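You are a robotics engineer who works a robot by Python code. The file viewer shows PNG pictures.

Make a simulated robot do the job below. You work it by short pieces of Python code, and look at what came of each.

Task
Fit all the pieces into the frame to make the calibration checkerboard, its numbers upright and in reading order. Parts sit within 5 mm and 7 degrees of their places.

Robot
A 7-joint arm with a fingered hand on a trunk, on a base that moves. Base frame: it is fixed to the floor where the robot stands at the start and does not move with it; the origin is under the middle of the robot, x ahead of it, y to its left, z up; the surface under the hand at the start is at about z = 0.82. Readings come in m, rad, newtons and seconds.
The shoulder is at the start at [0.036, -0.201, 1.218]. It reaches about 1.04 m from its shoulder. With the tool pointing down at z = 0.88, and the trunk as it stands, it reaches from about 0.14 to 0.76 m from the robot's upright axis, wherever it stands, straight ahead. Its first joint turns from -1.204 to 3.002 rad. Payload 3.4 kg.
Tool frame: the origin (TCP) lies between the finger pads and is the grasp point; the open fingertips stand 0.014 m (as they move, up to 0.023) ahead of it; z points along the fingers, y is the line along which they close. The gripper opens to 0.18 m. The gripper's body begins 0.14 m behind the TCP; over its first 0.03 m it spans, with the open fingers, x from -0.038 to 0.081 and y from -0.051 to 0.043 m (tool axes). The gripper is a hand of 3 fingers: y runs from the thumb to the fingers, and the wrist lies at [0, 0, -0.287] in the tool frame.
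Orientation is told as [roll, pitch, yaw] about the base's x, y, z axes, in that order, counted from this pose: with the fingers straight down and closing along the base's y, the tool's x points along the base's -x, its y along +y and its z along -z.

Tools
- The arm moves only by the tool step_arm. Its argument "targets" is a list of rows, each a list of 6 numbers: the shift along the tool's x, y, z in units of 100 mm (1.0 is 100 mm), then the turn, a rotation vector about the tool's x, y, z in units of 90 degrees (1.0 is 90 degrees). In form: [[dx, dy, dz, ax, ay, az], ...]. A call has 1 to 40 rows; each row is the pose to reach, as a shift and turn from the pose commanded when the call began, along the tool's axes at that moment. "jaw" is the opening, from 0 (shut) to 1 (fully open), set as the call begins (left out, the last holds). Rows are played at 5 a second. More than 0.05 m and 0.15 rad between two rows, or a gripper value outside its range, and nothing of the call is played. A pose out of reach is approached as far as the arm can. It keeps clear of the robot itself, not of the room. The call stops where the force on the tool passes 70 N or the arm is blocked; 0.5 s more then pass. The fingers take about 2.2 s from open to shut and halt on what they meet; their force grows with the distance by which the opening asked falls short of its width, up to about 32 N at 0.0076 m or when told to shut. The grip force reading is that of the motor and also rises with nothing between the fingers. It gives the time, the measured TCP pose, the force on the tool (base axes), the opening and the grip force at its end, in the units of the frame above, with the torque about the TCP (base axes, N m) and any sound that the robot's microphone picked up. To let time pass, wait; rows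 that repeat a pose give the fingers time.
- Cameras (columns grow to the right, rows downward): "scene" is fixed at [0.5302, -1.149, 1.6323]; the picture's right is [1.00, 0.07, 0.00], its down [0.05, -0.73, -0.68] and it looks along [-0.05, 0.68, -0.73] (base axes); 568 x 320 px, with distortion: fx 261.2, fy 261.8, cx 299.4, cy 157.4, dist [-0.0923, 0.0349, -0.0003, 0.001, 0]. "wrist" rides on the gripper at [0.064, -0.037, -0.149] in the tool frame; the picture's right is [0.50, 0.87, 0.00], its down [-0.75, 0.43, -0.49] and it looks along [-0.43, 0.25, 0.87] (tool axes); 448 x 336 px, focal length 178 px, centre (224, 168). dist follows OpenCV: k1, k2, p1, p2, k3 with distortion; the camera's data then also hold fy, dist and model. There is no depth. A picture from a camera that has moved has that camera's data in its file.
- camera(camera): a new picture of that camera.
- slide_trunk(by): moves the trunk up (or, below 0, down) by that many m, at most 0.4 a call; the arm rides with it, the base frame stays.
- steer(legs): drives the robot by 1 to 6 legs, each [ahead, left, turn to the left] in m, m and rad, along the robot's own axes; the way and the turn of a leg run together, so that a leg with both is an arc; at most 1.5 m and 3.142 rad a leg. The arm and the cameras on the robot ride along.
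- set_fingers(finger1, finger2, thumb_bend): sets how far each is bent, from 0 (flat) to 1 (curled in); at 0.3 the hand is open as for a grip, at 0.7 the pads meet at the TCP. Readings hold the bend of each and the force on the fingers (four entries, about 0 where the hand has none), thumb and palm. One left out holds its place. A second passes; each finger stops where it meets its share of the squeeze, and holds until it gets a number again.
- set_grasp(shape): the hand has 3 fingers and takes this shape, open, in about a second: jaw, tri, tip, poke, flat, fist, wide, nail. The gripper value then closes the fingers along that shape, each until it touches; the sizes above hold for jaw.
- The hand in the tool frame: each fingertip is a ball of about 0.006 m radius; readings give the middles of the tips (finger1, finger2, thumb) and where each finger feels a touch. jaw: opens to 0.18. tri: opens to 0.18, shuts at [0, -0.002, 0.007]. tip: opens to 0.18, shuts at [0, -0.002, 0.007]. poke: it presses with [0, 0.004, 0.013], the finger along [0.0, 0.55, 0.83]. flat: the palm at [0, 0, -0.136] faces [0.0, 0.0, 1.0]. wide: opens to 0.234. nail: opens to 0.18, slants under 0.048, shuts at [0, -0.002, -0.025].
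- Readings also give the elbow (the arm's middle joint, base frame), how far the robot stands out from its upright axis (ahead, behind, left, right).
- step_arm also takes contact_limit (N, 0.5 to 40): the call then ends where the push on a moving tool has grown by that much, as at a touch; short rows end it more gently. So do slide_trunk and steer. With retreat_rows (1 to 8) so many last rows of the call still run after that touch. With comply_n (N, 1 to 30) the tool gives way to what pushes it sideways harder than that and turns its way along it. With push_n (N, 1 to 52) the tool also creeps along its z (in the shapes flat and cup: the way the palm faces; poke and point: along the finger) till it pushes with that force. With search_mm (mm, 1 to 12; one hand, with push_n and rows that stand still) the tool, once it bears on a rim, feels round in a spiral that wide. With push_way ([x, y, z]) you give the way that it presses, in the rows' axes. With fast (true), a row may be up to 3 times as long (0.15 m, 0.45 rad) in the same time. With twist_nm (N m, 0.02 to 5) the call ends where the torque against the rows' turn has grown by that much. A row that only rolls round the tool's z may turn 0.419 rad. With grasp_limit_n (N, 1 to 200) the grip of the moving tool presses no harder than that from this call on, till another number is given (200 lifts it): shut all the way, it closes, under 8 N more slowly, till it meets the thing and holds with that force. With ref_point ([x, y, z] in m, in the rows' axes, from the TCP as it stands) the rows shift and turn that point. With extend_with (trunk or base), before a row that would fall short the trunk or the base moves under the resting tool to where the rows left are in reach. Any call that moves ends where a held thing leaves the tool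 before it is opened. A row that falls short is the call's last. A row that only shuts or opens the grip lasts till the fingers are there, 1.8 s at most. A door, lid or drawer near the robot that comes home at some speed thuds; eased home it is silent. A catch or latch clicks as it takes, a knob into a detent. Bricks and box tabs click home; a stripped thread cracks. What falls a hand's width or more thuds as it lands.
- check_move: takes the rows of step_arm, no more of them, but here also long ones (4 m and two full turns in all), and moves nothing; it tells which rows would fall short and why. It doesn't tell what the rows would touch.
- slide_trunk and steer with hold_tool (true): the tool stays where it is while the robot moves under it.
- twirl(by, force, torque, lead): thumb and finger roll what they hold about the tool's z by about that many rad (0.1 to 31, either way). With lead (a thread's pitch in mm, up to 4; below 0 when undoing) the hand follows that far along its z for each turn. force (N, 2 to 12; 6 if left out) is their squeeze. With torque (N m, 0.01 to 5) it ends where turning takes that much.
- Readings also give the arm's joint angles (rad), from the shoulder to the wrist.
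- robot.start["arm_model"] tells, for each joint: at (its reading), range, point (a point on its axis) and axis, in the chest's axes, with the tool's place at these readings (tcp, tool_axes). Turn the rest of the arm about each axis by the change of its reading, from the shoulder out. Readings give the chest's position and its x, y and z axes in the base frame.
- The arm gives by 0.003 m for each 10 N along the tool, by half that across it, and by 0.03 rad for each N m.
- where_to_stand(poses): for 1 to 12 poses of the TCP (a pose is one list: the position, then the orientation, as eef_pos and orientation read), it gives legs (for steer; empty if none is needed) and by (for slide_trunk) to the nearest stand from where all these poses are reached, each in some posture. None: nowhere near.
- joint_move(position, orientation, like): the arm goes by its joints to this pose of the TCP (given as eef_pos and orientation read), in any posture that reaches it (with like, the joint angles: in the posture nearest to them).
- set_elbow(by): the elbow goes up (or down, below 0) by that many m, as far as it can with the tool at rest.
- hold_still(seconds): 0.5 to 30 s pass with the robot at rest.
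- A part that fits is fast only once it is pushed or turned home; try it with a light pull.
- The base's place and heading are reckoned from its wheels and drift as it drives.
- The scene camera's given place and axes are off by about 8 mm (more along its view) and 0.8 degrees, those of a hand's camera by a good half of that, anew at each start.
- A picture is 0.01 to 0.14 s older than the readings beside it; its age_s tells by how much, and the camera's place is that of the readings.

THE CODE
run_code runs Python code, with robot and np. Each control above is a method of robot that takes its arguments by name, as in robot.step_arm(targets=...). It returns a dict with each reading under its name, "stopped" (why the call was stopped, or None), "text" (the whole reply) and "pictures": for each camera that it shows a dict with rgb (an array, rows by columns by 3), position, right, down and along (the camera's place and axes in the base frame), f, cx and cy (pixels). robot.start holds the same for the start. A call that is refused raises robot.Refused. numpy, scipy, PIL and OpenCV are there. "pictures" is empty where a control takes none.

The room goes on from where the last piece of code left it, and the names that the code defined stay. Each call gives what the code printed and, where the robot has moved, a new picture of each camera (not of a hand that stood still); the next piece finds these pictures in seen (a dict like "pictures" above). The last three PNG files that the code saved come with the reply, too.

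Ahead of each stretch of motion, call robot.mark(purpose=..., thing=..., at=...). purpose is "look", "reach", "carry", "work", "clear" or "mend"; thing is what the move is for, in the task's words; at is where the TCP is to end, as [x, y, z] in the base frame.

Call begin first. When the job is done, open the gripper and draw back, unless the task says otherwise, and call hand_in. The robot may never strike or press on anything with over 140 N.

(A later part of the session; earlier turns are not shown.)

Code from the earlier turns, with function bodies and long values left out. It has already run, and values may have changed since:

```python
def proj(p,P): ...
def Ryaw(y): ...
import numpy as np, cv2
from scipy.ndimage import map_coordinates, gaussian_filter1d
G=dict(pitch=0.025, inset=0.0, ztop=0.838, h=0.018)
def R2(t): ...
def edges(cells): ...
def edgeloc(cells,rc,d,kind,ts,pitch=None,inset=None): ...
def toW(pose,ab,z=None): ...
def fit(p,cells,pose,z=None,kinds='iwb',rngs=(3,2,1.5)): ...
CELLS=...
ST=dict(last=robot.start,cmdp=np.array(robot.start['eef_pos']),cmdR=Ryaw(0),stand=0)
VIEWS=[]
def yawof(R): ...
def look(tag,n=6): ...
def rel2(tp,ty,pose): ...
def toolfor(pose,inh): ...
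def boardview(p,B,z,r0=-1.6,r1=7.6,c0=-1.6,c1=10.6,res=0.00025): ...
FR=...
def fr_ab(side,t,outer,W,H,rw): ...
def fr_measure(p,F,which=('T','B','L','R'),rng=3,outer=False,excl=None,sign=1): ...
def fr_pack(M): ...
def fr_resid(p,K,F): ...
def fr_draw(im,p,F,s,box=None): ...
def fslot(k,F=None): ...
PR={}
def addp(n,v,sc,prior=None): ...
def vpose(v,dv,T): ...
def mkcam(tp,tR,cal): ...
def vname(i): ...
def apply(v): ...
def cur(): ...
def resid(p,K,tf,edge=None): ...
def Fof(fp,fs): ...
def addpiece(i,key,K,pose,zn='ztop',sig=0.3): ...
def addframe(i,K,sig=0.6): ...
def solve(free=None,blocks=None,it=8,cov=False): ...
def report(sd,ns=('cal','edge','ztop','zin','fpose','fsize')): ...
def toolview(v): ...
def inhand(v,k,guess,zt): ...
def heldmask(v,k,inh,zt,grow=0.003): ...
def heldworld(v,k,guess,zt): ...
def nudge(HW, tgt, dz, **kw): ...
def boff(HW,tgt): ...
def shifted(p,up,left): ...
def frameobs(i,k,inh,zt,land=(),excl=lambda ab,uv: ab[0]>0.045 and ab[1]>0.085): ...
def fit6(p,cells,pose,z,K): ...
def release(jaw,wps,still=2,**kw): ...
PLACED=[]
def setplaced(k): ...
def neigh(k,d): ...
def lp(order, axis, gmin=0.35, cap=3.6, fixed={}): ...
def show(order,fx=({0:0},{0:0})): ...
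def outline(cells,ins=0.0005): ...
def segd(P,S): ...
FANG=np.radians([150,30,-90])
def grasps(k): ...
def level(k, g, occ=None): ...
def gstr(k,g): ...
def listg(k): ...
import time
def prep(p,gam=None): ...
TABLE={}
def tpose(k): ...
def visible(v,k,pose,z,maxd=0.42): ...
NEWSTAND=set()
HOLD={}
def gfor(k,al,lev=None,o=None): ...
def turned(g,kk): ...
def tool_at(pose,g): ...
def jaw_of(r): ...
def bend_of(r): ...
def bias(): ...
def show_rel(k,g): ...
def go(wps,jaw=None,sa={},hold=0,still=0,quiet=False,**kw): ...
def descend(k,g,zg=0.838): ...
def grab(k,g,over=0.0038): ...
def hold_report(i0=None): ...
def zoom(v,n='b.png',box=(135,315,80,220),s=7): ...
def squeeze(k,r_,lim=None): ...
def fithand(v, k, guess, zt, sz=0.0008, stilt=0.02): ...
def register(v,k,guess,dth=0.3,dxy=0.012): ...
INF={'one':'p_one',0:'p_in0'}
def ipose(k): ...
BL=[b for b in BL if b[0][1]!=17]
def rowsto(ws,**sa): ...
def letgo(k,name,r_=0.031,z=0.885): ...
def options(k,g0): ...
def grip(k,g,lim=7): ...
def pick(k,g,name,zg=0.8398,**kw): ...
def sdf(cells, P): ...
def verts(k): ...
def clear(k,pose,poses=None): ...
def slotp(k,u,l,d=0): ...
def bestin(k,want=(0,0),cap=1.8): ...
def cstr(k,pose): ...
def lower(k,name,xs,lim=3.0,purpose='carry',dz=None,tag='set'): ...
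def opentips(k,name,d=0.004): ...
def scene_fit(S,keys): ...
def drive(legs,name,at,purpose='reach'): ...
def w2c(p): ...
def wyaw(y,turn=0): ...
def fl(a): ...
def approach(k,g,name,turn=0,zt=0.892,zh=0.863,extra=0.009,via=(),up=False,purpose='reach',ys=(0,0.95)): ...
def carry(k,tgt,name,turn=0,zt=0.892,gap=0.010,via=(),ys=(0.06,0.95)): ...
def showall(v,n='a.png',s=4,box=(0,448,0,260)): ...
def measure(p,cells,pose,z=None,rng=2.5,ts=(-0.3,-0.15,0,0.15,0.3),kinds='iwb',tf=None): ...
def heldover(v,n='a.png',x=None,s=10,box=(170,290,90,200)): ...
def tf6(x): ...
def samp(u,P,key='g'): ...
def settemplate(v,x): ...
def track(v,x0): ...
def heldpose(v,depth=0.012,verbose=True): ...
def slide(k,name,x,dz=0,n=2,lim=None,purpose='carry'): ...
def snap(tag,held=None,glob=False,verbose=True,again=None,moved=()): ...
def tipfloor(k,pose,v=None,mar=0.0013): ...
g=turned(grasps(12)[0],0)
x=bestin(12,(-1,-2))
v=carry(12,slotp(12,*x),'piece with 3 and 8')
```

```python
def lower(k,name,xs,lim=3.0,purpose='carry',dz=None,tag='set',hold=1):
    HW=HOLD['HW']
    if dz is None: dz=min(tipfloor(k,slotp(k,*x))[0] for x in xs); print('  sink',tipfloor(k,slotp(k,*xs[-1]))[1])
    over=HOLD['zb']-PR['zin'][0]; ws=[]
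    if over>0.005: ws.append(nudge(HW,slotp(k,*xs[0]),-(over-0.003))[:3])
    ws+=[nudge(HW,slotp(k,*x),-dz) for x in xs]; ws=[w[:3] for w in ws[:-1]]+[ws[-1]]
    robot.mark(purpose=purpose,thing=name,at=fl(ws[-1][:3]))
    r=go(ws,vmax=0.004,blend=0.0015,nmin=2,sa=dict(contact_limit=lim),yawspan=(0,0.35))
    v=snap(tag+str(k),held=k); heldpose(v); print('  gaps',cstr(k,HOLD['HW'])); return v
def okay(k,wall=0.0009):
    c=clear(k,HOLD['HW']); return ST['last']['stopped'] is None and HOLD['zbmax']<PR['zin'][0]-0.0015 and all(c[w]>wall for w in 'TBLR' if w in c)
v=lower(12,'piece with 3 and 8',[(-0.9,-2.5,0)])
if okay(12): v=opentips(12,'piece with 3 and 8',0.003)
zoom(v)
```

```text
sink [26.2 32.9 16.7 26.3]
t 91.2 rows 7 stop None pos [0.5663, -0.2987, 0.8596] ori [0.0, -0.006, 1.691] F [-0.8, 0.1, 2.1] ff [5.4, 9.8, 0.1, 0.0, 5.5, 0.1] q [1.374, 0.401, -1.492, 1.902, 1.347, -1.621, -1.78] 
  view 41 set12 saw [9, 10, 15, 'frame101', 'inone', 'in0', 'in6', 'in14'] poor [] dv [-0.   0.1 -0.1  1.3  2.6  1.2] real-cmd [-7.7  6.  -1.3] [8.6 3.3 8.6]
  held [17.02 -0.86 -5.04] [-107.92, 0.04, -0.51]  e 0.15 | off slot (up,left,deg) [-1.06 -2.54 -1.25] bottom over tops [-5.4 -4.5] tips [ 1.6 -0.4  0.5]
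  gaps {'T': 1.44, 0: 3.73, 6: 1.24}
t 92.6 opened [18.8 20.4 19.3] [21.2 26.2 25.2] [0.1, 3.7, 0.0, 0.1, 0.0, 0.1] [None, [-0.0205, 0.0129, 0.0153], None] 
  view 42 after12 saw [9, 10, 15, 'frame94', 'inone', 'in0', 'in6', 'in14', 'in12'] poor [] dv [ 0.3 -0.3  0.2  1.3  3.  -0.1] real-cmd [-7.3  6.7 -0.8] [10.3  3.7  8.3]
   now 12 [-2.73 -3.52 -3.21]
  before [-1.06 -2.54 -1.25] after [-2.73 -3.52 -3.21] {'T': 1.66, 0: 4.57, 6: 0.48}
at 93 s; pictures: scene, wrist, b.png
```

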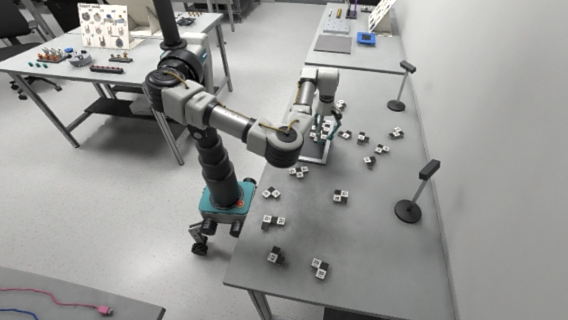

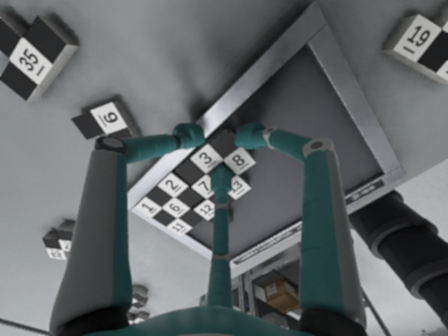

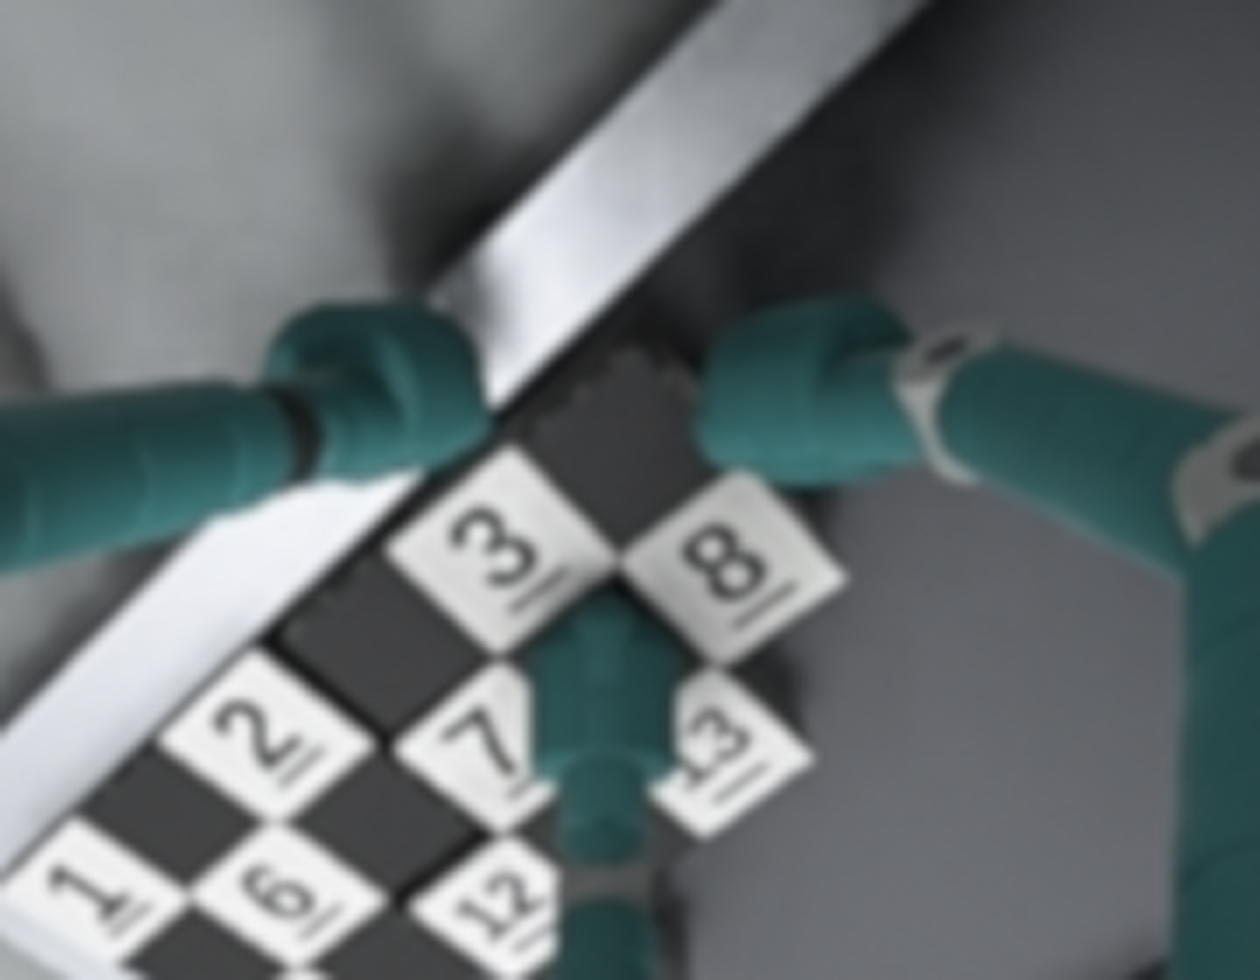

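```python
def pickclear(k,g,extra=0.009):
    t=tool_at(tpose(k),g); r=g['rr'].max()+extra+0.004; out={}
    for a in FANG+t[2]:
        q=t[:2]+r*np.array([np.cos(a),np.sin(a)])
        for o in TABLE:
            if o!=k: po=tpose(o); d=sdf(CELLS[o],((q-po[:2])@R2(po[2]))[None])[0]; out[o]=min(out.get(o,1),d)
        L=np.abs(R2(FR['pose'][2]).T@(q-FR['pose'][:2])); out['frame']=min(out.get('frame',1),max(L[0]-FR['H']/2,L[1]-FR['W']/2)-FR['rw'])
    return {a:round(float(b)*1000) for a,b in out.items() if b<0.03}
options(9,grasps(9)[0]); print(pickclear(9,turned(grasps(9)[0],0)),np.degrees(yawof(ST['cmdR'])))
options(19,grasps(19)[0])
```

```text
kk -1 pick yaw -105 place yaw -99 turn1 158 turn2 6
 kk 0 pick yaw 15 place yaw 21 turn1 -82 turn2 6
 kk 1 pick yaw 135 place yaw 141 turn1 38 turn2 6
{10: 21} 97.01234356007635
 kk -1 pick yaw 55 place yaw -24 turn1 -42 turn2 -79
 kk 0 pick yaw 175 place yaw 96 turn1 78 turn2 -79
 kk 1 pick yaw -65 place yaw -144 turn1 -162 turn2 -79
at 93 s; pictures: none, as the robot has not moved
```

```python
_tipfloor=tipfloor
def tipfloor(k,pose,v=None,mar=0.0019): return _tipfloor(k,pose,v,mar)
g=turned(grasps(9)[0],0); v=pick(9,g,'piece with 35',zg=0.8400,up=True); zoom(v,'a.png')
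if HOLD.get('k')==9 and min(ST['last']['finger forces'][j] for j in (0,1,4))>2:
    v=carry(9,slotp(9,1.5,1.5),'piece with 35'); zoom(v)
```

```text
t 96.7 rows 15 stop None pos [0.7497, -0.2621, 0.8621] ori [0.007, -0.007, 0.255] F [0.9, -0.4, 0.0] ff [0.0, 0.0, 0.0, 0.1, 0.0, 0.0] q [1.422, 0.009, -1.398, 0.977, 1.307, -1.588, -0.881] 
  view 43 hover9 saw [5, 7, 9, 10, 11, 'in0'] poor [('inone', 0.46)] dv [ 0.6 -0.  -0.8 -0.5  1.7  0. ] real-cmd [-6.9  8.  -2.3] [ 8.2 -4.  15.2]
  tool off grasp pose mm [ 0.8 -0.3] deg 0.4 z 0.8615
t 97.6 rows 3 stop None pos [0.7501, -0.2618, 0.8408] ori [-0.002, -0.004, 0.245] F [-0.5, -1.0, 0.0] ff [0.1, 0.0, 0.0, 0.0, 0.1, 0.0] q [1.412, 0.002, -1.44, 0.96, 1.318, -1.553, -0.874] 
  view 44 down9 saw [5, 7, 9, 10, 11, 'inone', 'in0'] poor [] dv [ 0.  -0.4 -0.2  0.1  1.3  1.2] real-cmd [-7.2  7.5 -1.5] [-0.1 -2.9 13.8]
  tool off grasp pose mm [-0.3 -0.5] deg -0.1 z 0.8408
t 98.9 grip 7.3 [6.9, 5.2, 0.0, 0.0, 5.2, 0.0] open 0.0312 tips [[0.0205, 0.0115, 0.0075], [-0.0172, 0.0098, 0.0073], [-0.0007, -0.0188, 0.0058]] touch [[0.0152, 0.0089, 0.0069], [-0.0146, 0.0089, 0.0079], [0.0014, -0.0159, 0.0067]] r [23.5 19.8 18.8] F [0.0, 1.0, -0.3]
  view 45 grip9 saw [5, 7, 10, 11, 'inone', 'in0'] poor [] dv [-0.  -0.5 -0.2 -0.6  0.8  1.1] real-cmd [-7.2  7.4 -1.8] [ 0.4 -3.2 13.7]
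  in hand [0.3 0.7] -31.34 e 0.096 | 6dof [-0.59  0.38 -4.02] [-31.8   -0.31  -1.2 ] 0.042 zt -5.9 n 39 moved [ 0.8 -0.2 -1.4]
  held [ 0.12  0.67 -5.54] [-31.54, -0.9, -0.41] [-0.87] e 0.07 | off slot (up,left,deg) [315.37 141.55  -7.67] bottom over tops [-24.4 -23.3] tips [-18.7 -18.5 -17. ]
t 102.6 rows 12 stop None pos [0.4176, -0.3468, 0.8753] ori [0.005, 0.0, 0.38] F [-0.4, 0.2, 0.0] ff [7.3, 6.1, 0.1, 0.0, 3.9, 0.0] q [1.318, 0.593, -1.478, 2.426, 1.346, -1.705, -0.15] 
  view 46 carry9 saw [10, 15, 'frame96', 'in0', 'in6', 'in12'] poor [] dv [-0.3 -0.1  0.9  0.8  1.2 -0.7] real-cmd [-6.2  4.9 -1.3] [ 4.7  2.8 12.6]
   now 6 [-3.22 -0.95  0.21]
  held [-0.31  1.25 -5.26] [-30.01, -0.6, 0.29]  e 0.05 | off slot (up,left,deg) [0.98 2.46 1.47] bottom over tops [11.7 12.8] tips [17.2 17.7 17.6]
  gaps {'B': 1.37, 'R': 3.31}
at 103 s; pictures: scene, wrist, a.png, b.png
```

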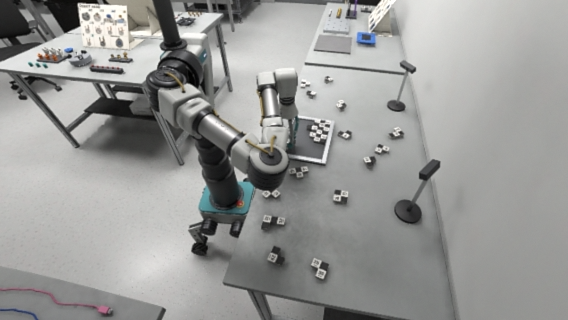

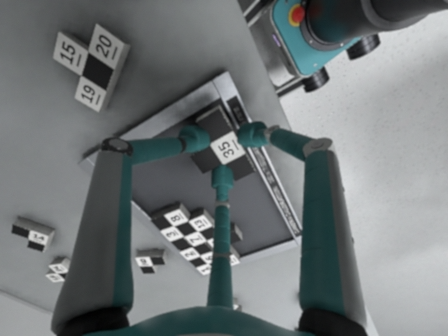

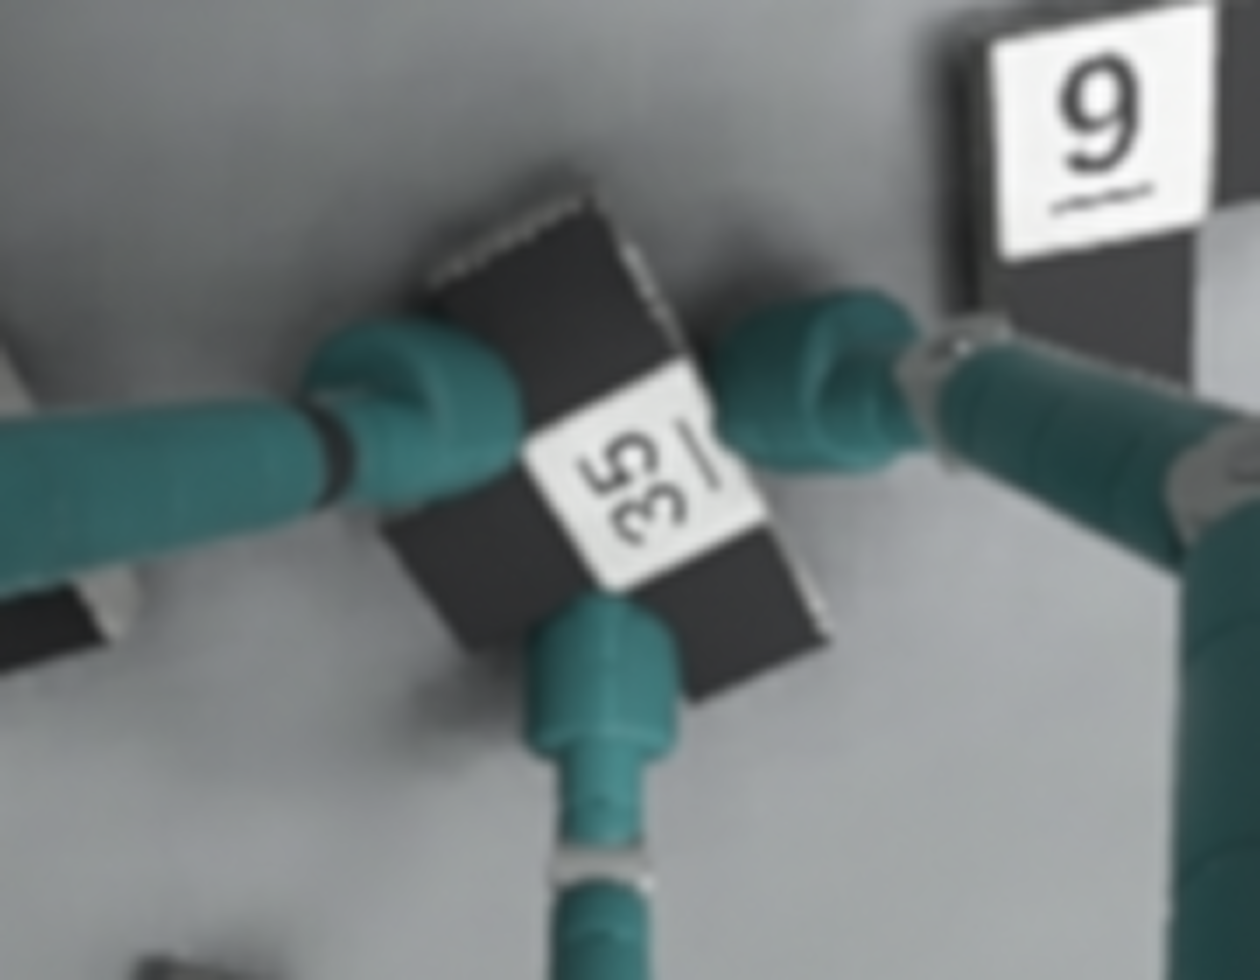

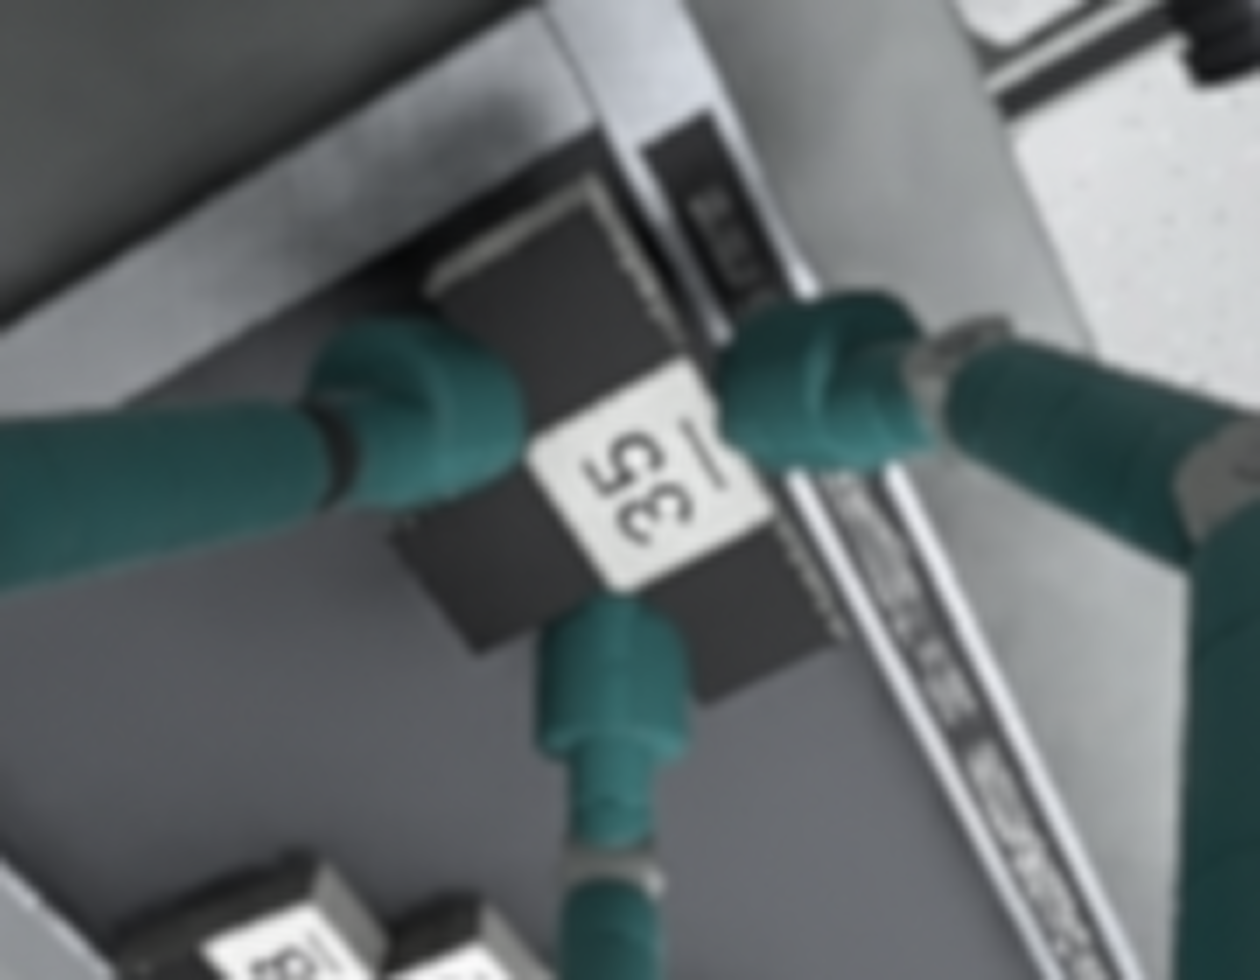

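```python
t0=time.time(); sd=solve(); print(time.time()-t0); report(sd)
for j in (7,8,16,24,32,40,46):
    u=VIEWS[j]; K=u['KF']; r_=fr_resid(u,K,FR); print(j,{s:(int((K['side']==s).sum()),round(float(np.median(r_[K['side']==s])),2)) for s in 'TBLR' if (K['side']==s).any()})
heldpose(v)
v=lower(9,'piece with 35',[(1.2,2.0,0),(-1.2,0.0,0)]); zoom(v)
```

```text
3.38789701461792
cal [-0.85, 3.21, -6.21, -1.41, 1.36, 1.19, -2.13] +- [0.2, 0.17, 0.61, 0.46, 0.45, 0.59, 0.87]
edge [0.43, 0.43, 276.65, -121.07, 368.26] +- [0.03, 0.03, 18.1, 19.26, 7.69]
ztop [835.02] +- [0.59]
zin [843.77] +- [0.59]
fpose [494.76, -266.25, -159.73] +- [0.32, 1.43, 0.67]
fsize [251.71, 176.62, 834.99, 17.27, 0.12] +- [2.88, 0.11, 0.59, 0.14, 2.87]
7 {'T': (33, -0.0), 'B': (7, 0.07), 'L': (25, -0.03), 'R': (12, -0.21)}
8 {'T': (32, 0.09), 'B': (6, 0.12), 'L': (24, 0.04), 'R': (11, -0.22)}
16 {'T': (30, 0.07), 'B': (55, 0.06), 'L': (28, 0.01), 'R': (9, -0.08)}
24 {'T': (13, -0.04), 'B': (14, 0.03), 'L': (21, 0.02), 'R': (28, -0.16)}
32 {'T': (40, -0.02), 'B': (30, -0.16), 'L': (17, -0.07), 'R': (28, 0.02)}
40 {'T': (27, -0.06), 'B': (32, -0.15), 'L': (13, 0.05), 'R': (25, -0.13)}
46 {'T': (4, -0.38), 'B': (48, -0.12), 'L': (21, -0.09), 'R': (23, -0.11)}
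  held [-0.31  1.17 -5.3 ] [-29.98, -0.56, 0.27]  e 0.05 | off slot (up,left,deg) [1.02 2.53 1.5 ] bottom over tops [11.6 12.6] tips [17.1 17.6 17.5]
  sink [26.3 23.7 30.7 30.6]
t 105.0 rows 10 stop None pos [0.4155, -0.3482, 0.8522] ori [0.005, -0.007, 0.352] F [2.6, -1.1, 1.4] ff [6.9, 6.4, 0.0, 0.0, 4.9, 0.0] q [1.274, 0.604, -1.52, 2.426, 1.264, -1.684, -0.133] 
  view 47 set9 saw [10, 15, 'frame66', 'inone', 'in0', 'in1', 'in6', 'in12'] poor [] dv [-0.5 -0.2  0.5 -0.8 -0.4  0.6] real-cmd [-5.9  5.2 -1.5] [ 6.4 -5.4 12.8]
  held [-0.13  1.07 -5.17] [-29.84, -0.82, -0.21]  e 0.06 | off slot (up,left,deg) [-0.59  0.21  0.13] bottom over tops [-12.2 -10.7] tips [-6.6 -6.1 -6.2]
  gaps {'B': 0.64, 'R': 1.52}
at 105 s; pictures: scene, wrist, b.png
```

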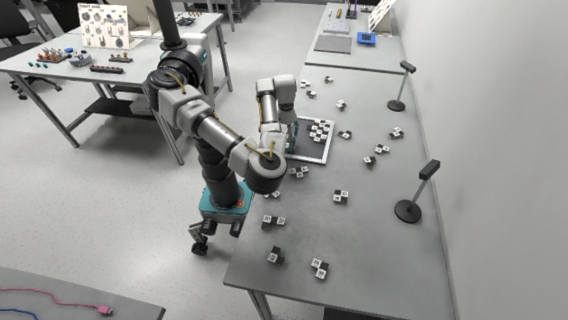

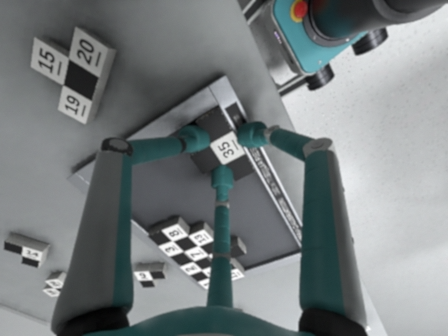

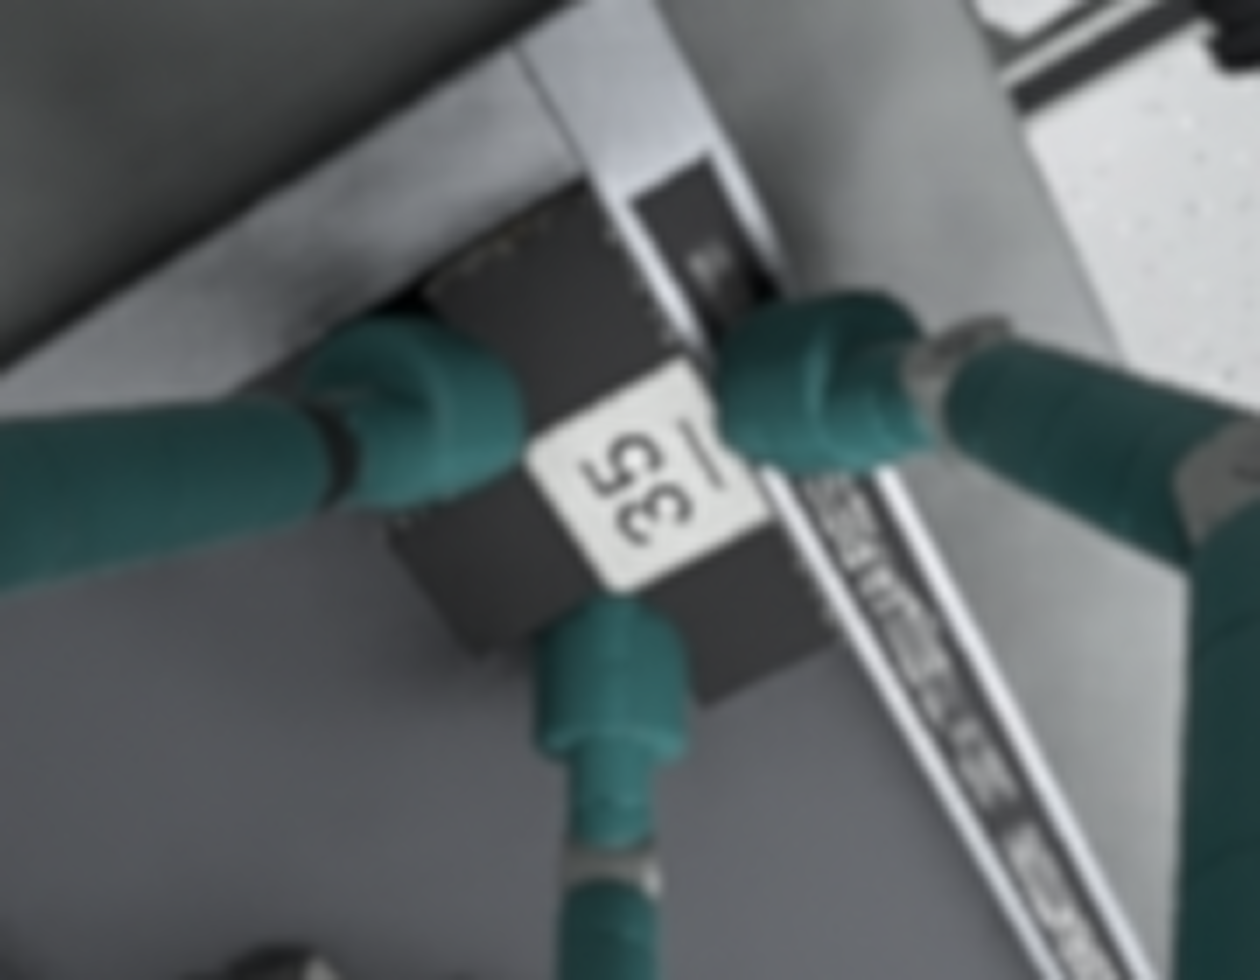

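```python
v=opentips(9,'piece with 35',0.003); zoom(v,'a.png')
def held_ok(k): return HOLD.get('k')==k and 'tpl' in HOLD and min(ST['last']['finger forces'][j] for j in (0,1,4))>2
if np.abs(boff(ipose(9),fslot(9))).max()<3:
    g=turned(grasps(19)[0],-1); print(pickclear(19,g)); v=pick(19,g,'piece with 25 and 30',zg=0.8398,up=True)
    if held_ok(19):
        v=carry(19,slotp(19,1.0,-0.8),'piece with 25 and 30'); zoom(v)
```

```text
t 106.4 opened [23.5 20.8 19. ] [25.5 24.6 20.1] [0.2, 0.0, 0.0, 0.0, 1.7, 0.0] [None, None, [0.0034, -0.0169, 0.0073]] 
  view 48 after9 saw [10, 15, 'frame62', 'in0', 'in1', 'in6', 'in12', 'in9'] poor [] dv [ 0.1  0.2  0.1 -0.8 -0.6  0.4] real-cmd [-6.6  4.7 -1.3] [ 6.4 -4.2 13.2]
   now 9 [-1.31  1.39  1.34]
  before [-0.59  0.21  0.13] after [-1.31  1.39  1.34] {'B': -0.86, 'R': 2.32}
{}
t 110.8 rows 16 stop None pos [0.5707, -0.8567, 0.8605] ori [0.0, -0.004, 0.949] F [-0.1, -0.4, 0.5] ff [0.0, 0.0, 0.0, 0.1, 0.1, 0.0] q [1.311, 1.316, -1.36, 1.688, 1.478, -1.485, -2.155] 
  view 49 hover19 saw [13, 19] poor [] dv [-0.2 -0.2  0.3 -0.6  0.5 -0.5] real-cmd [ 1.1  5.9 -3.4] [ 3.4 -2.6 11.2]
  tool off grasp pose mm [ 2.9 -0.2] deg -0.2 z 0.8609
t 111.7 rows 3 stop None pos [0.567, -0.8563, 0.84] ori [0.001, -0.005, 0.949] F [0.2, -0.3, 0.4] ff [0.1, 0.0, 0.0, 0.0, 0.0, 0.0] q [1.274, 1.312, -1.382, 1.682, 1.464, -1.431, -2.155] 
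  view 50 down19 saw [13, 19] poor [] dv [-0.8 -1.4  0.6 -0.8  0.3 -0.4] real-cmd [ 0.1  5.3 -2.6] [ 4.8 -1.6  8. ]
  tool off grasp pose mm [-1.  -0.7] deg -0.0 z 0.8406
t 112.7 grip 6.4 [6.7, 6.0, 0.1, 0.0, 5.8, 0.0] open 0.0288 tips [[0.0174, 0.0096, 0.0067], [-0.0171, 0.0097, 0.0062], [0.0, -0.0205, 0.0068]] touch [[0.0141, 0.0081, 0.0071], [-0.0127, 0.0095, 0.0066], [0.0007, -0.0161, 0.007]] r [19.9 19.7 20.5] F [0.2, 0.2, -0.6]
Traceback (most recent call last):
  File "code35", line 7, in squeeze
    i0=HOLD['inh'].copy(); v=snap('grip%s'%k,held=k); hold_report(i0); return v
                             ~~~~^^^^^^^^^^^^^^^^^^^
  File "code55", line 9, in snap
    v=_snap(tag,held,glob,verbose,again,moved)
  File "code38", line 38, in snap
    solve(free=set(f for f in free if f[0] in 'vT'),blocks=[b for b in BL if b[0][1]==i or VIEWS[b[0][1]]['stand']==v['stand'] and 'T%d'%v['stand'] in NEWSTAND])
    ~~~~~^^^^^^^^^^^^^^^^^^^^^^^^^^^^^^^^^^^^^^^^^^^^^^^^^^^^^^^^^^^^^^^^^^^^^^^^^^^^^^^^^^^^^^^^^^^^^^^^^^^^^^^^^^^^^^^^^^^^^^^^^^^^^^^^^^^^^^^^^^^^^^^^^^^^^^^^
  File "code25", line 66, in solve
    if np.abs(d).max()<0.01 and k>0: break
       ~~~~~~~~~~~~~^^
ValueError: zero-size array to reduction operation maximum which has no identity
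at 113 s; pictures: scene, wrist, a.png
```

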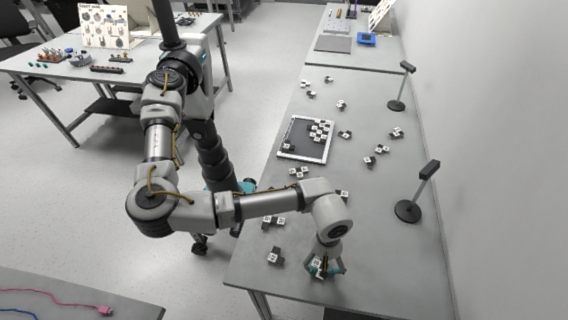

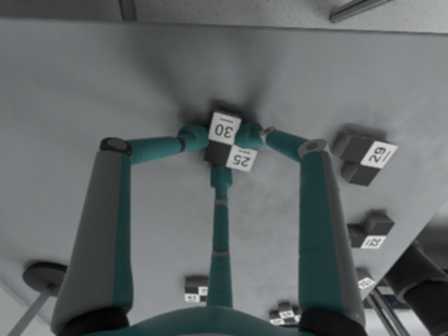

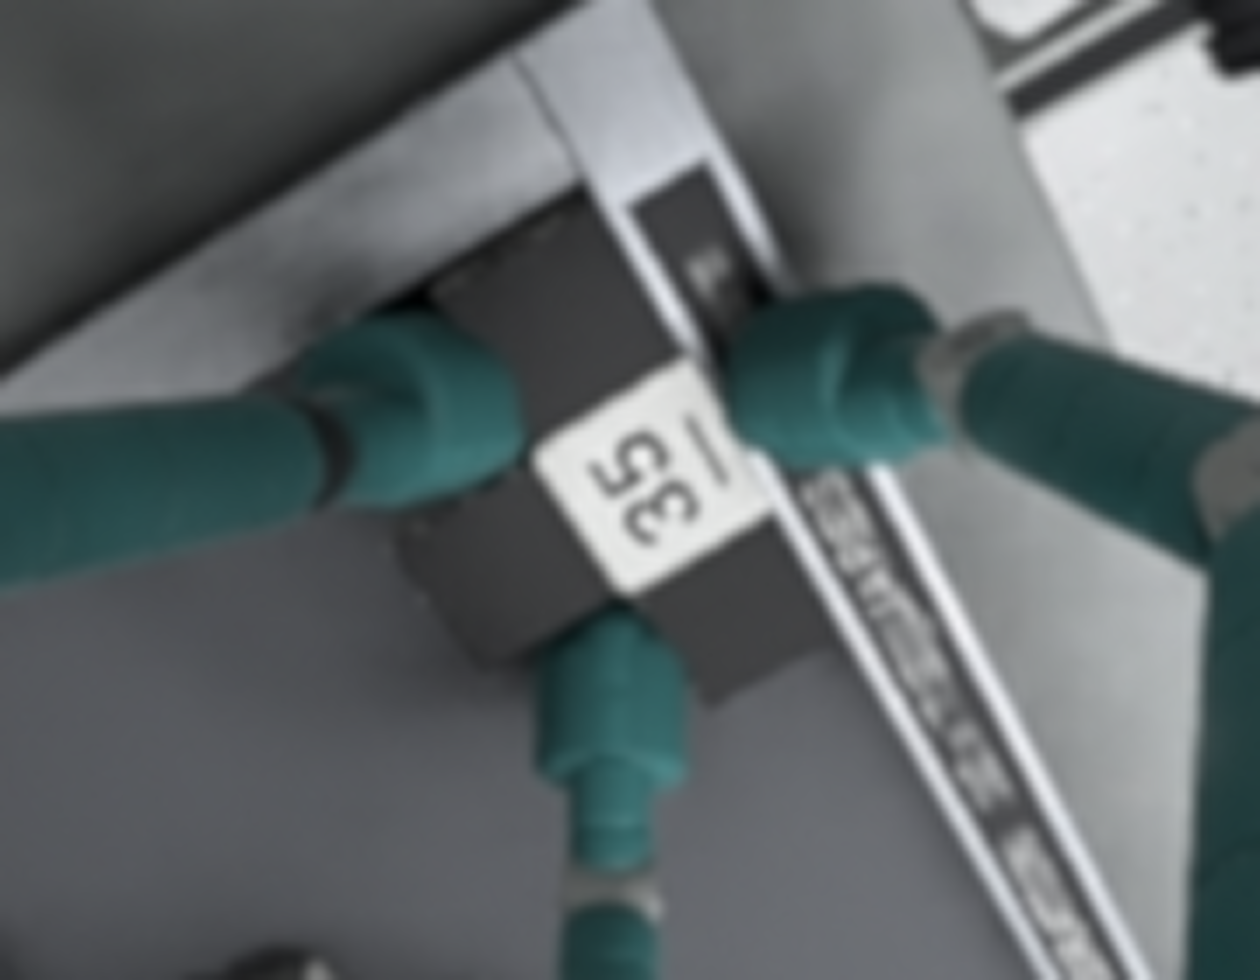

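```python
_solve=solve
def solve(free=None,blocks=None,it=8):
    bl=BL if blocks is None else blocks
    if not any((free is None or n in free) for b in bl for n in b[1]): return {}
    return _solve(free,blocks,it)
v=snap('grip19',held=19,again=len(VIEWS)-1); hold_report(); heldpose(v)
v=carry(19,slotp(19,1.2,-0.8),'piece with 25 and 30'); zoom(v); print(boff(ipose(9),fslot(9)))
```

```text
view 51 grip19 saw [] poor [(13, 0.33, np.float64(0.24))] dv [0. 0. 0. 0. 0. 0.] real-cmd [ 0.5  6.5 -3.4] [ 4.9 -1.8  8.3]
  in hand [-6.93  3.74] 14.84 e 0.162 | 6dof [-7.22  3.49 -4.51] [14.82 -0.15 -0.68] 0.147 zt -5.5 n 32 
  held [-7.    3.64 -5.27] [14.85, -0.25, 0.07] [0.21 0.36] e 0.24 | off slot (up,left,deg) [ 193.09 -463.82   78.99] bottom over tops [-24.5 -24. ] tips [-18.4 -17.9 -18.5]
t 116.3 rows 15 stop None pos [0.4513, -0.3764, 0.8765] ori [0.007, 0.005, -0.425] F [0.0, -0.3, -0.5] ff [7.7, 5.4, 0.0, 0.0, 5.6, 0.0] q [1.302, 0.675, -1.429, 2.375, 1.351, -1.7, 0.52] 
  view 52 carry19 saw [10, 'frame89', 'in6', 'in12', 'in9'] poor [] dv [-0.  -0.1  0.3 -1.1  0.  -0.2] real-cmd [-6.5  5.4 -0.9] [ 8.2  0.7 12.1]
   now 9 [-0.63 -0.57 -0.17]
  held [-7.12  4.02 -5.15] [15.32, -0.53, 0.18]  e 0.16 | off slot (up,left,deg) [-1.23 -0.63  0.69] bottom over tops [12.2 13. ] tips [18.2 18.7 18.8]
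  gaps {'R': 0.38, 9: 0.02}
[-0.63 -0.57 -0.17]
at 116 s; pictures: scene, wrist, b.png
```

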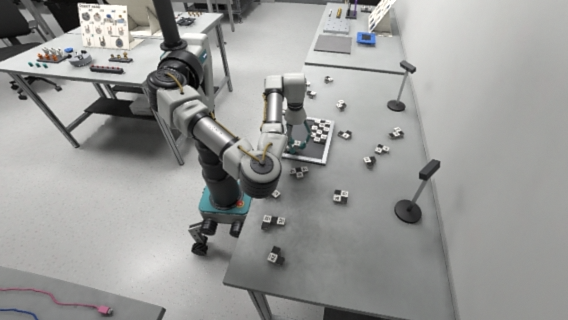

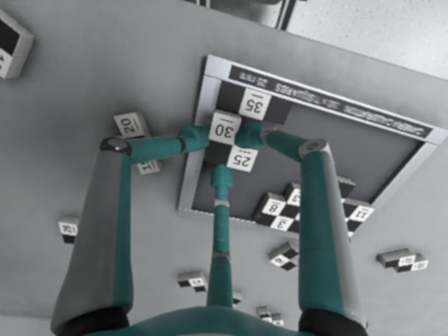

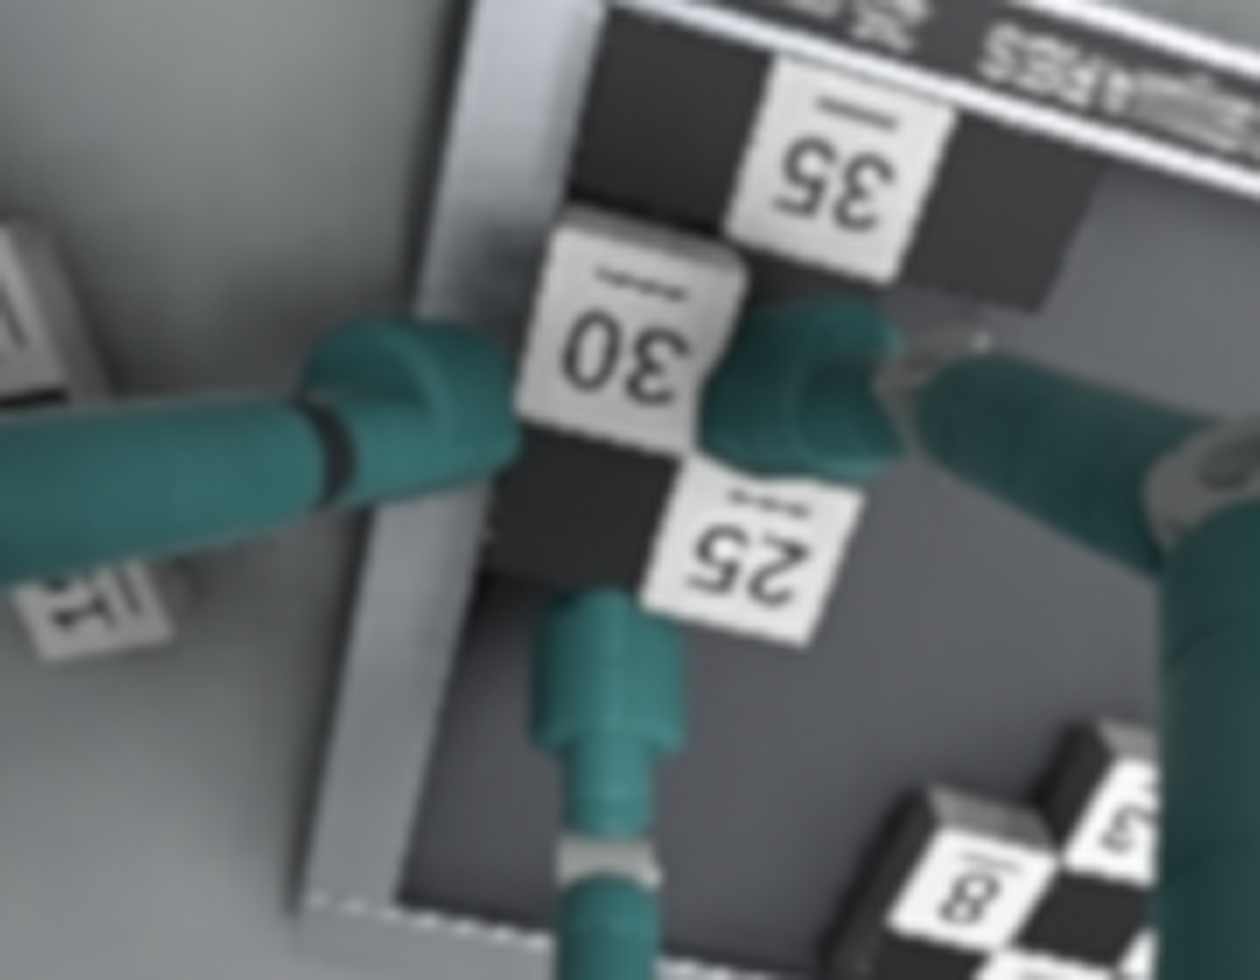

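```python
def opentips(k,name,d=0.0045):
    c=ST['cmdp']; robot.mark(purpose='clear',thing=name,at=[float(c[0]),float(c[1]),0.89]); before=boff(HOLD['HW'],fslot(k))
    rr=np.linalg.norm(np.array(ST['last']['fingertips'])[:,:2],axis=1); b=[bend_of(x+d) for x in rr]
    r=robot.set_fingers(finger1=b[0],finger2=b[1],thumb_bend=b[2]); ST['last']=r; print('t',r['time_s'],'opened',np.round(rr*1000,1),np.round(np.linalg.norm(np.array(r['fingertips'])[:,:2],axis=1)*1000,1),r['finger forces'],r.get('touch'),r.get('sound',''))
    setplaced(k); HOLD.clear(); v=snap('after%s'%k)
    print('  before',before,'after',boff(ipose(k),fslot(k)) if k in INF else 'not measured',cstr(k,ipose(k))); return v
v=lower(19,'piece with 25 and 30',[(1.2,-1.4,0),(-1.5,1.6,0)])
if okay(19,0.0013): v=opentips(19,'piece with 25 and 30')
zoom(v)
```

```text
sink [26.9 16.3 31.8 25.4]
t 118.2 rows 8 stop None pos [0.4502, -0.3754, 0.8614] ori [0.004, 0.005, -0.436] F [0.4, -0.2, 0.1] ff [7.7, 5.3, 0.0, 0.1, 5.7, 0.0] q [1.278, 0.667, -1.454, 2.36, 1.311, -1.689, 0.52] 
  view 53 set19 saw [10, 'frame94', 'in12', 'in9'] poor [(15, 0.03, np.float64(0.05))] dv [ 0.5 -0.  -0.6 -1.2  0.1  2. ] real-cmd [-6.   4.3 -0.6] [ 3.7  2.4 16.1]
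  held [-7.16  4.01 -5.11] [15.48, -0.43, 0.14]  e 0.16 | off slot (up,left,deg) [-0.97  0.45  0.39] bottom over tops [-3.7 -3.3] tips [2.1 2.6 2.7]
  gaps {'R': 1.61, 9: -0.04}
t 120.0 opened [19.9 19.7 19.2] [23.6 24.2 24.2] [0.2, 0.1, 0.0, 0.0, 0.0, 0.0] None 
  view 54 after19 saw [10, 'frame94', 'in12', 'in9', 'in19'] poor [(15, 0.09, np.float64(0.05))] dv [ 0.5 -1.   0.6 -0.7 -0.2  2.1] real-cmd [-6.2  4.5 -1.4] [ 4.5  2.5 16.9]
   now 19 [-0.14 -1.23  0.05]
  before [-0.97  0.45  0.39] after [-0.14 -1.23  0.05] {'R': 0.1, 9: 1.33}
at 120 s; pictures: scene, wrist, b.png
```

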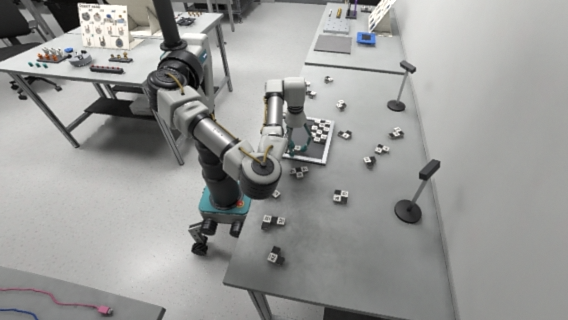

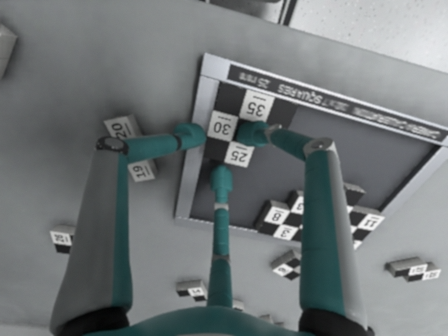

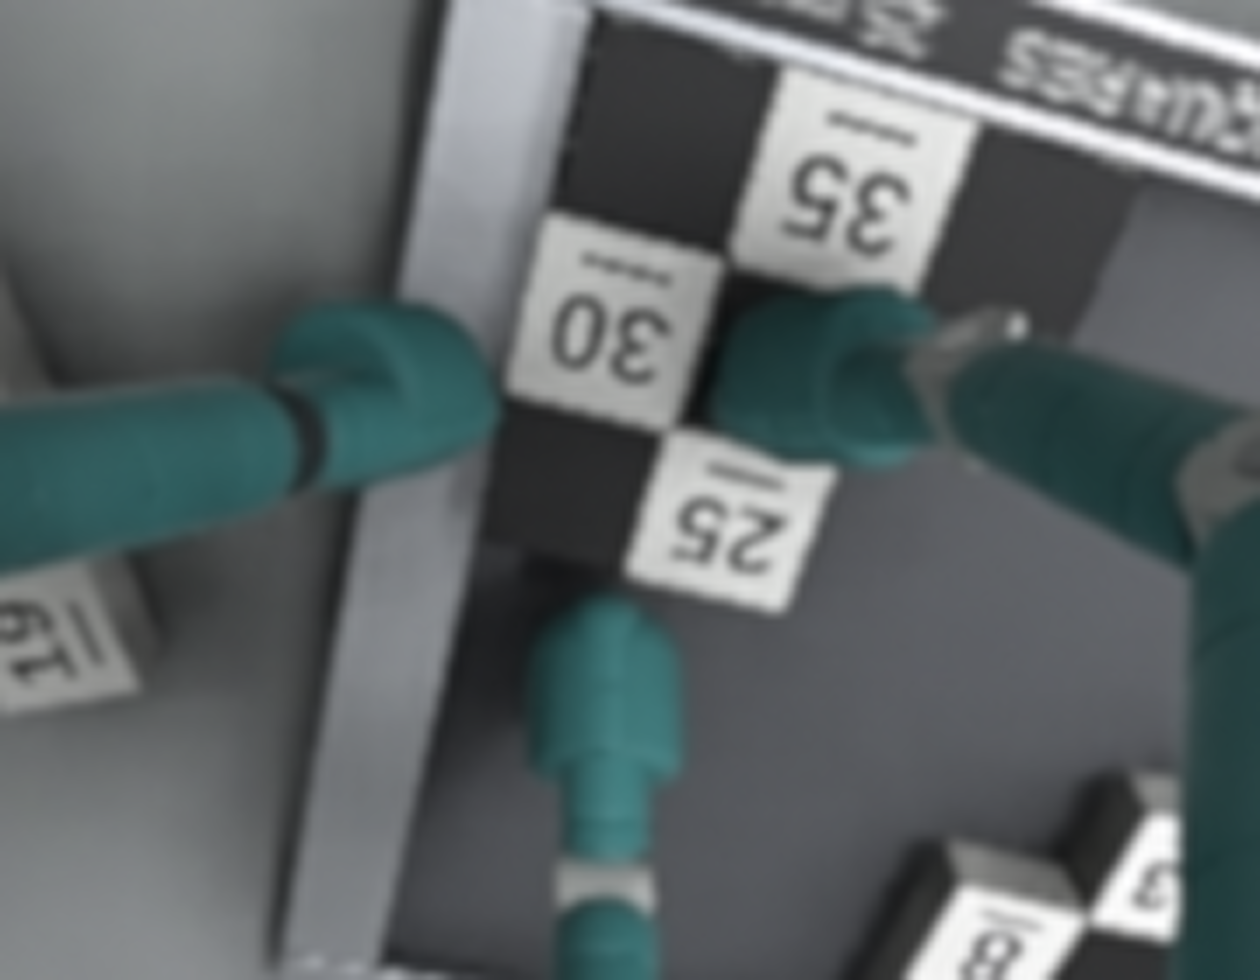

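```python
def flat(v,k):
    ps,K,e=fit(v,CELLS[k],ipose(k),PR['zin'][0],rngs=(2,1.5))
    if K is None: return None
    x,e6=fit6(v,CELLS[k],ps,PR['zin'][0],K); return 'flat %s: dz %.1f tilt %s e %.2f/%.2f n %d'%(k,(x[3]-PR['zin'][0])*1000,np.round(np.degrees(x[4:]),1),e,e6,len(K['uv']))
print(flat(v,19),flat(v,9))
listg(16); options(16,grasps(16)[0])
c=ST['cmdp'].copy(); robot.mark(purpose='clear',thing='piece with 25 and 30',at=fl([c[0],c[1],0.895]))
r=go([(c[0],c[1],0.897,0)],jaw=jaw_of(0.03),vmax=0.03)
v=snap('beforeM')
def drive(legs,name,at,purpose='reach',hold_tool=False):
    robot.mark(purpose=purpose,thing=name,at=fl(at)); r0=ST['last']; b=ST['cmdp']-np.array(r0['eef_pos']); y0=yawof(ST['cmdR'])
    r=robot.steer(legs=legs,hold_tool=True) if hold_tool else robot.steer(legs=legs)
    ST['last']=r; ST['cmdp']=np.array(r['eef_pos'])+b; ST['cmdR']=Ryaw(y0+(0 if hold_tool else r['robot x, y, heading'][2]-r0['robot x, y, heading'][2]))
    s=ST['stand']; ST['stand']=s+1; addp('T%d'%(s+1),PR['T%d'%s],[1e-3,1e-3,0.003],(PR['T%d'%s],[0.01,0.01,0.02])); NEWSTAND.clear(); NEWSTAND.add('T%d'%(s+1))
    print('t',r['time_s'],'stop',r['stopped'],'pos',r['eef_pos'],'ori',r['orientation'],'base',r['robot x, y, heading'],'chest',r['chest position'],'q',r['joint angles']); return r
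def anchor(tag):
    # first picture at a new stand: coarse shift from all placed pieces, then the usual fit
    v=look(tag); i=len(VIEWS)-1; apply(v); prep(v); v['mask0']=v['mask'].copy(); zin=PR['zin'][0]; A=[];B=[]
    items=[(k,ipose(k),zin) for k in ['one']+PLACED]+[(k,tpose(k),G['ztop']) for k in TABLE]
    for k,ps,z in items:
        if not visible(v,k,ps,z,0.36): continue
        for rc,d,kind in edges(CELLS[k]):
            if kind=='b': continue
            ab,nl=edgeloc(CELLS[k],rc,d,kind,np.array([-0.3,0,0.3])); A.append(toW(ps,ab-nl*0.002,z)); B.append(toW(ps,ab+nl*0.002,z))
    A=np.vstack(A);B=np.vstack(B); g_=np.where(v['mask'],np.nan,v['g0']); o=np.arange(-0.012,0.0121,0.0008); O=np.array([[a,b,0] for a in o for b in o])
    va,vb=[map_coordinates(g_,proj(v,X[None]+O[:,None]).transpose(2,0,1)[::-1],order=1,cval=np.nan) for X in (A,B)]
    d=O[np.argmax(np.nansum(va-vb,1))]; print('  shift',d*1000); PR['T%d'%v['stand']][:2]-=d[:2]; apply(v)
    snap(tag,again=i,verbose=False); v=snap(tag,again=i,glob=True); report(v['sd'],('T%d'%v['stand'],)); return v
r=drive([[-0.022,0.284,0.0]],'piece with 16 and 21',ST['cmdp'],hold_tool=True)
v=anchor('standM'); showall(v)
for k in PLACED: print(k,boff(ipose(k),fslot(k)))
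```

```text
flat 19: dz -0.7 tilt [-0.9 -0.8] e 0.12/0.09 n 37 flat 9: dz -0.8 tilt [2.7 4.3] e 0.14/0.09 n 34
16 al 75 o [6. 6.] r [20.8 20.  20. ] ob [ 5. 15. 15.] cd 20 m 6 q 1.6 lev [0, 1, 2]
16 al 90 o [1. 8.] r [19.6 20.  24.4] ob [ 5. 30.  0.] cd 12 m 4 q 3.7 lev [0, 1, 2]
16 al 60 o [8. 1.] r [19.6 24.4 20. ] ob [ 5.  0. 30.] cd 12 m 4 q 3.7 lev [0, 1, 2]
 kk -1 pick yaw 5 place yaw -54 turn1 30 turn2 -59
 kk 0 pick yaw 125 place yaw 66 turn1 150 turn2 -59
 kk 1 pick yaw -115 place yaw -174 turn1 -90 turn2 -59
t 121.1 rows 3 stop None pos [0.4511, -0.3758, 0.896] ori [0.004, 0.005, -0.436] F [-0.3, -0.2, 0.8] ff [0.0, 0.1, 0.0, 0.0, 0.0, 0.1] q [1.346, 0.67, -1.412, 2.382, 1.41, -1.714, 0.543] 
  view 55 beforeM saw [10, 16, 'frame91', 'in6', 'in12', 'in9', 'in19'] poor [] dv [-0.  -0.6  0.1 -1.7  0.4  1.6] real-cmd [-6.4  3.2 -1.4] [ 3.8  2.4 16.4]
t 127.7 stop None pos [0.4519, -0.367, 0.8952] ori [0.004, 0.005, -0.434] base [0.0239, -0.0255, -0.002] chest [0.0426, -0.0316, 1.221] q [1.257, 1.358, -1.286, 2.328, 1.466, -1.569, -0.182]
  shift [0.8 1.6 0. ]
  view 56 standM saw [10, 'frame89', 'in6', 'in12', 'in9', 'in19'] poor [(16, 0.1, np.float64(0.15))] dv [-0.  -0.  -0.2 -1.6  0.8  0. ] real-cmd [-5.9  3.3 -1.2] [ 3.6  2.2 18.8]
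T3 [-3.46, 5.88, 11.95] +- [0.86, 0.85, 2.14]
0 [ 0.92  0.26 -0.44]
1 [-3.56 -1.91 -0.04]
6 [-3.29 -0.97  0.29]
14 [ 0.62 -0.44  0.21]
12 [-2.95 -3.41 -2.98]
9 [-0.62 -0.09 -0.28]
19 [-0.22 -1.06 -0.08]
at 128 s; pictures: scene, wrist, a.png
```

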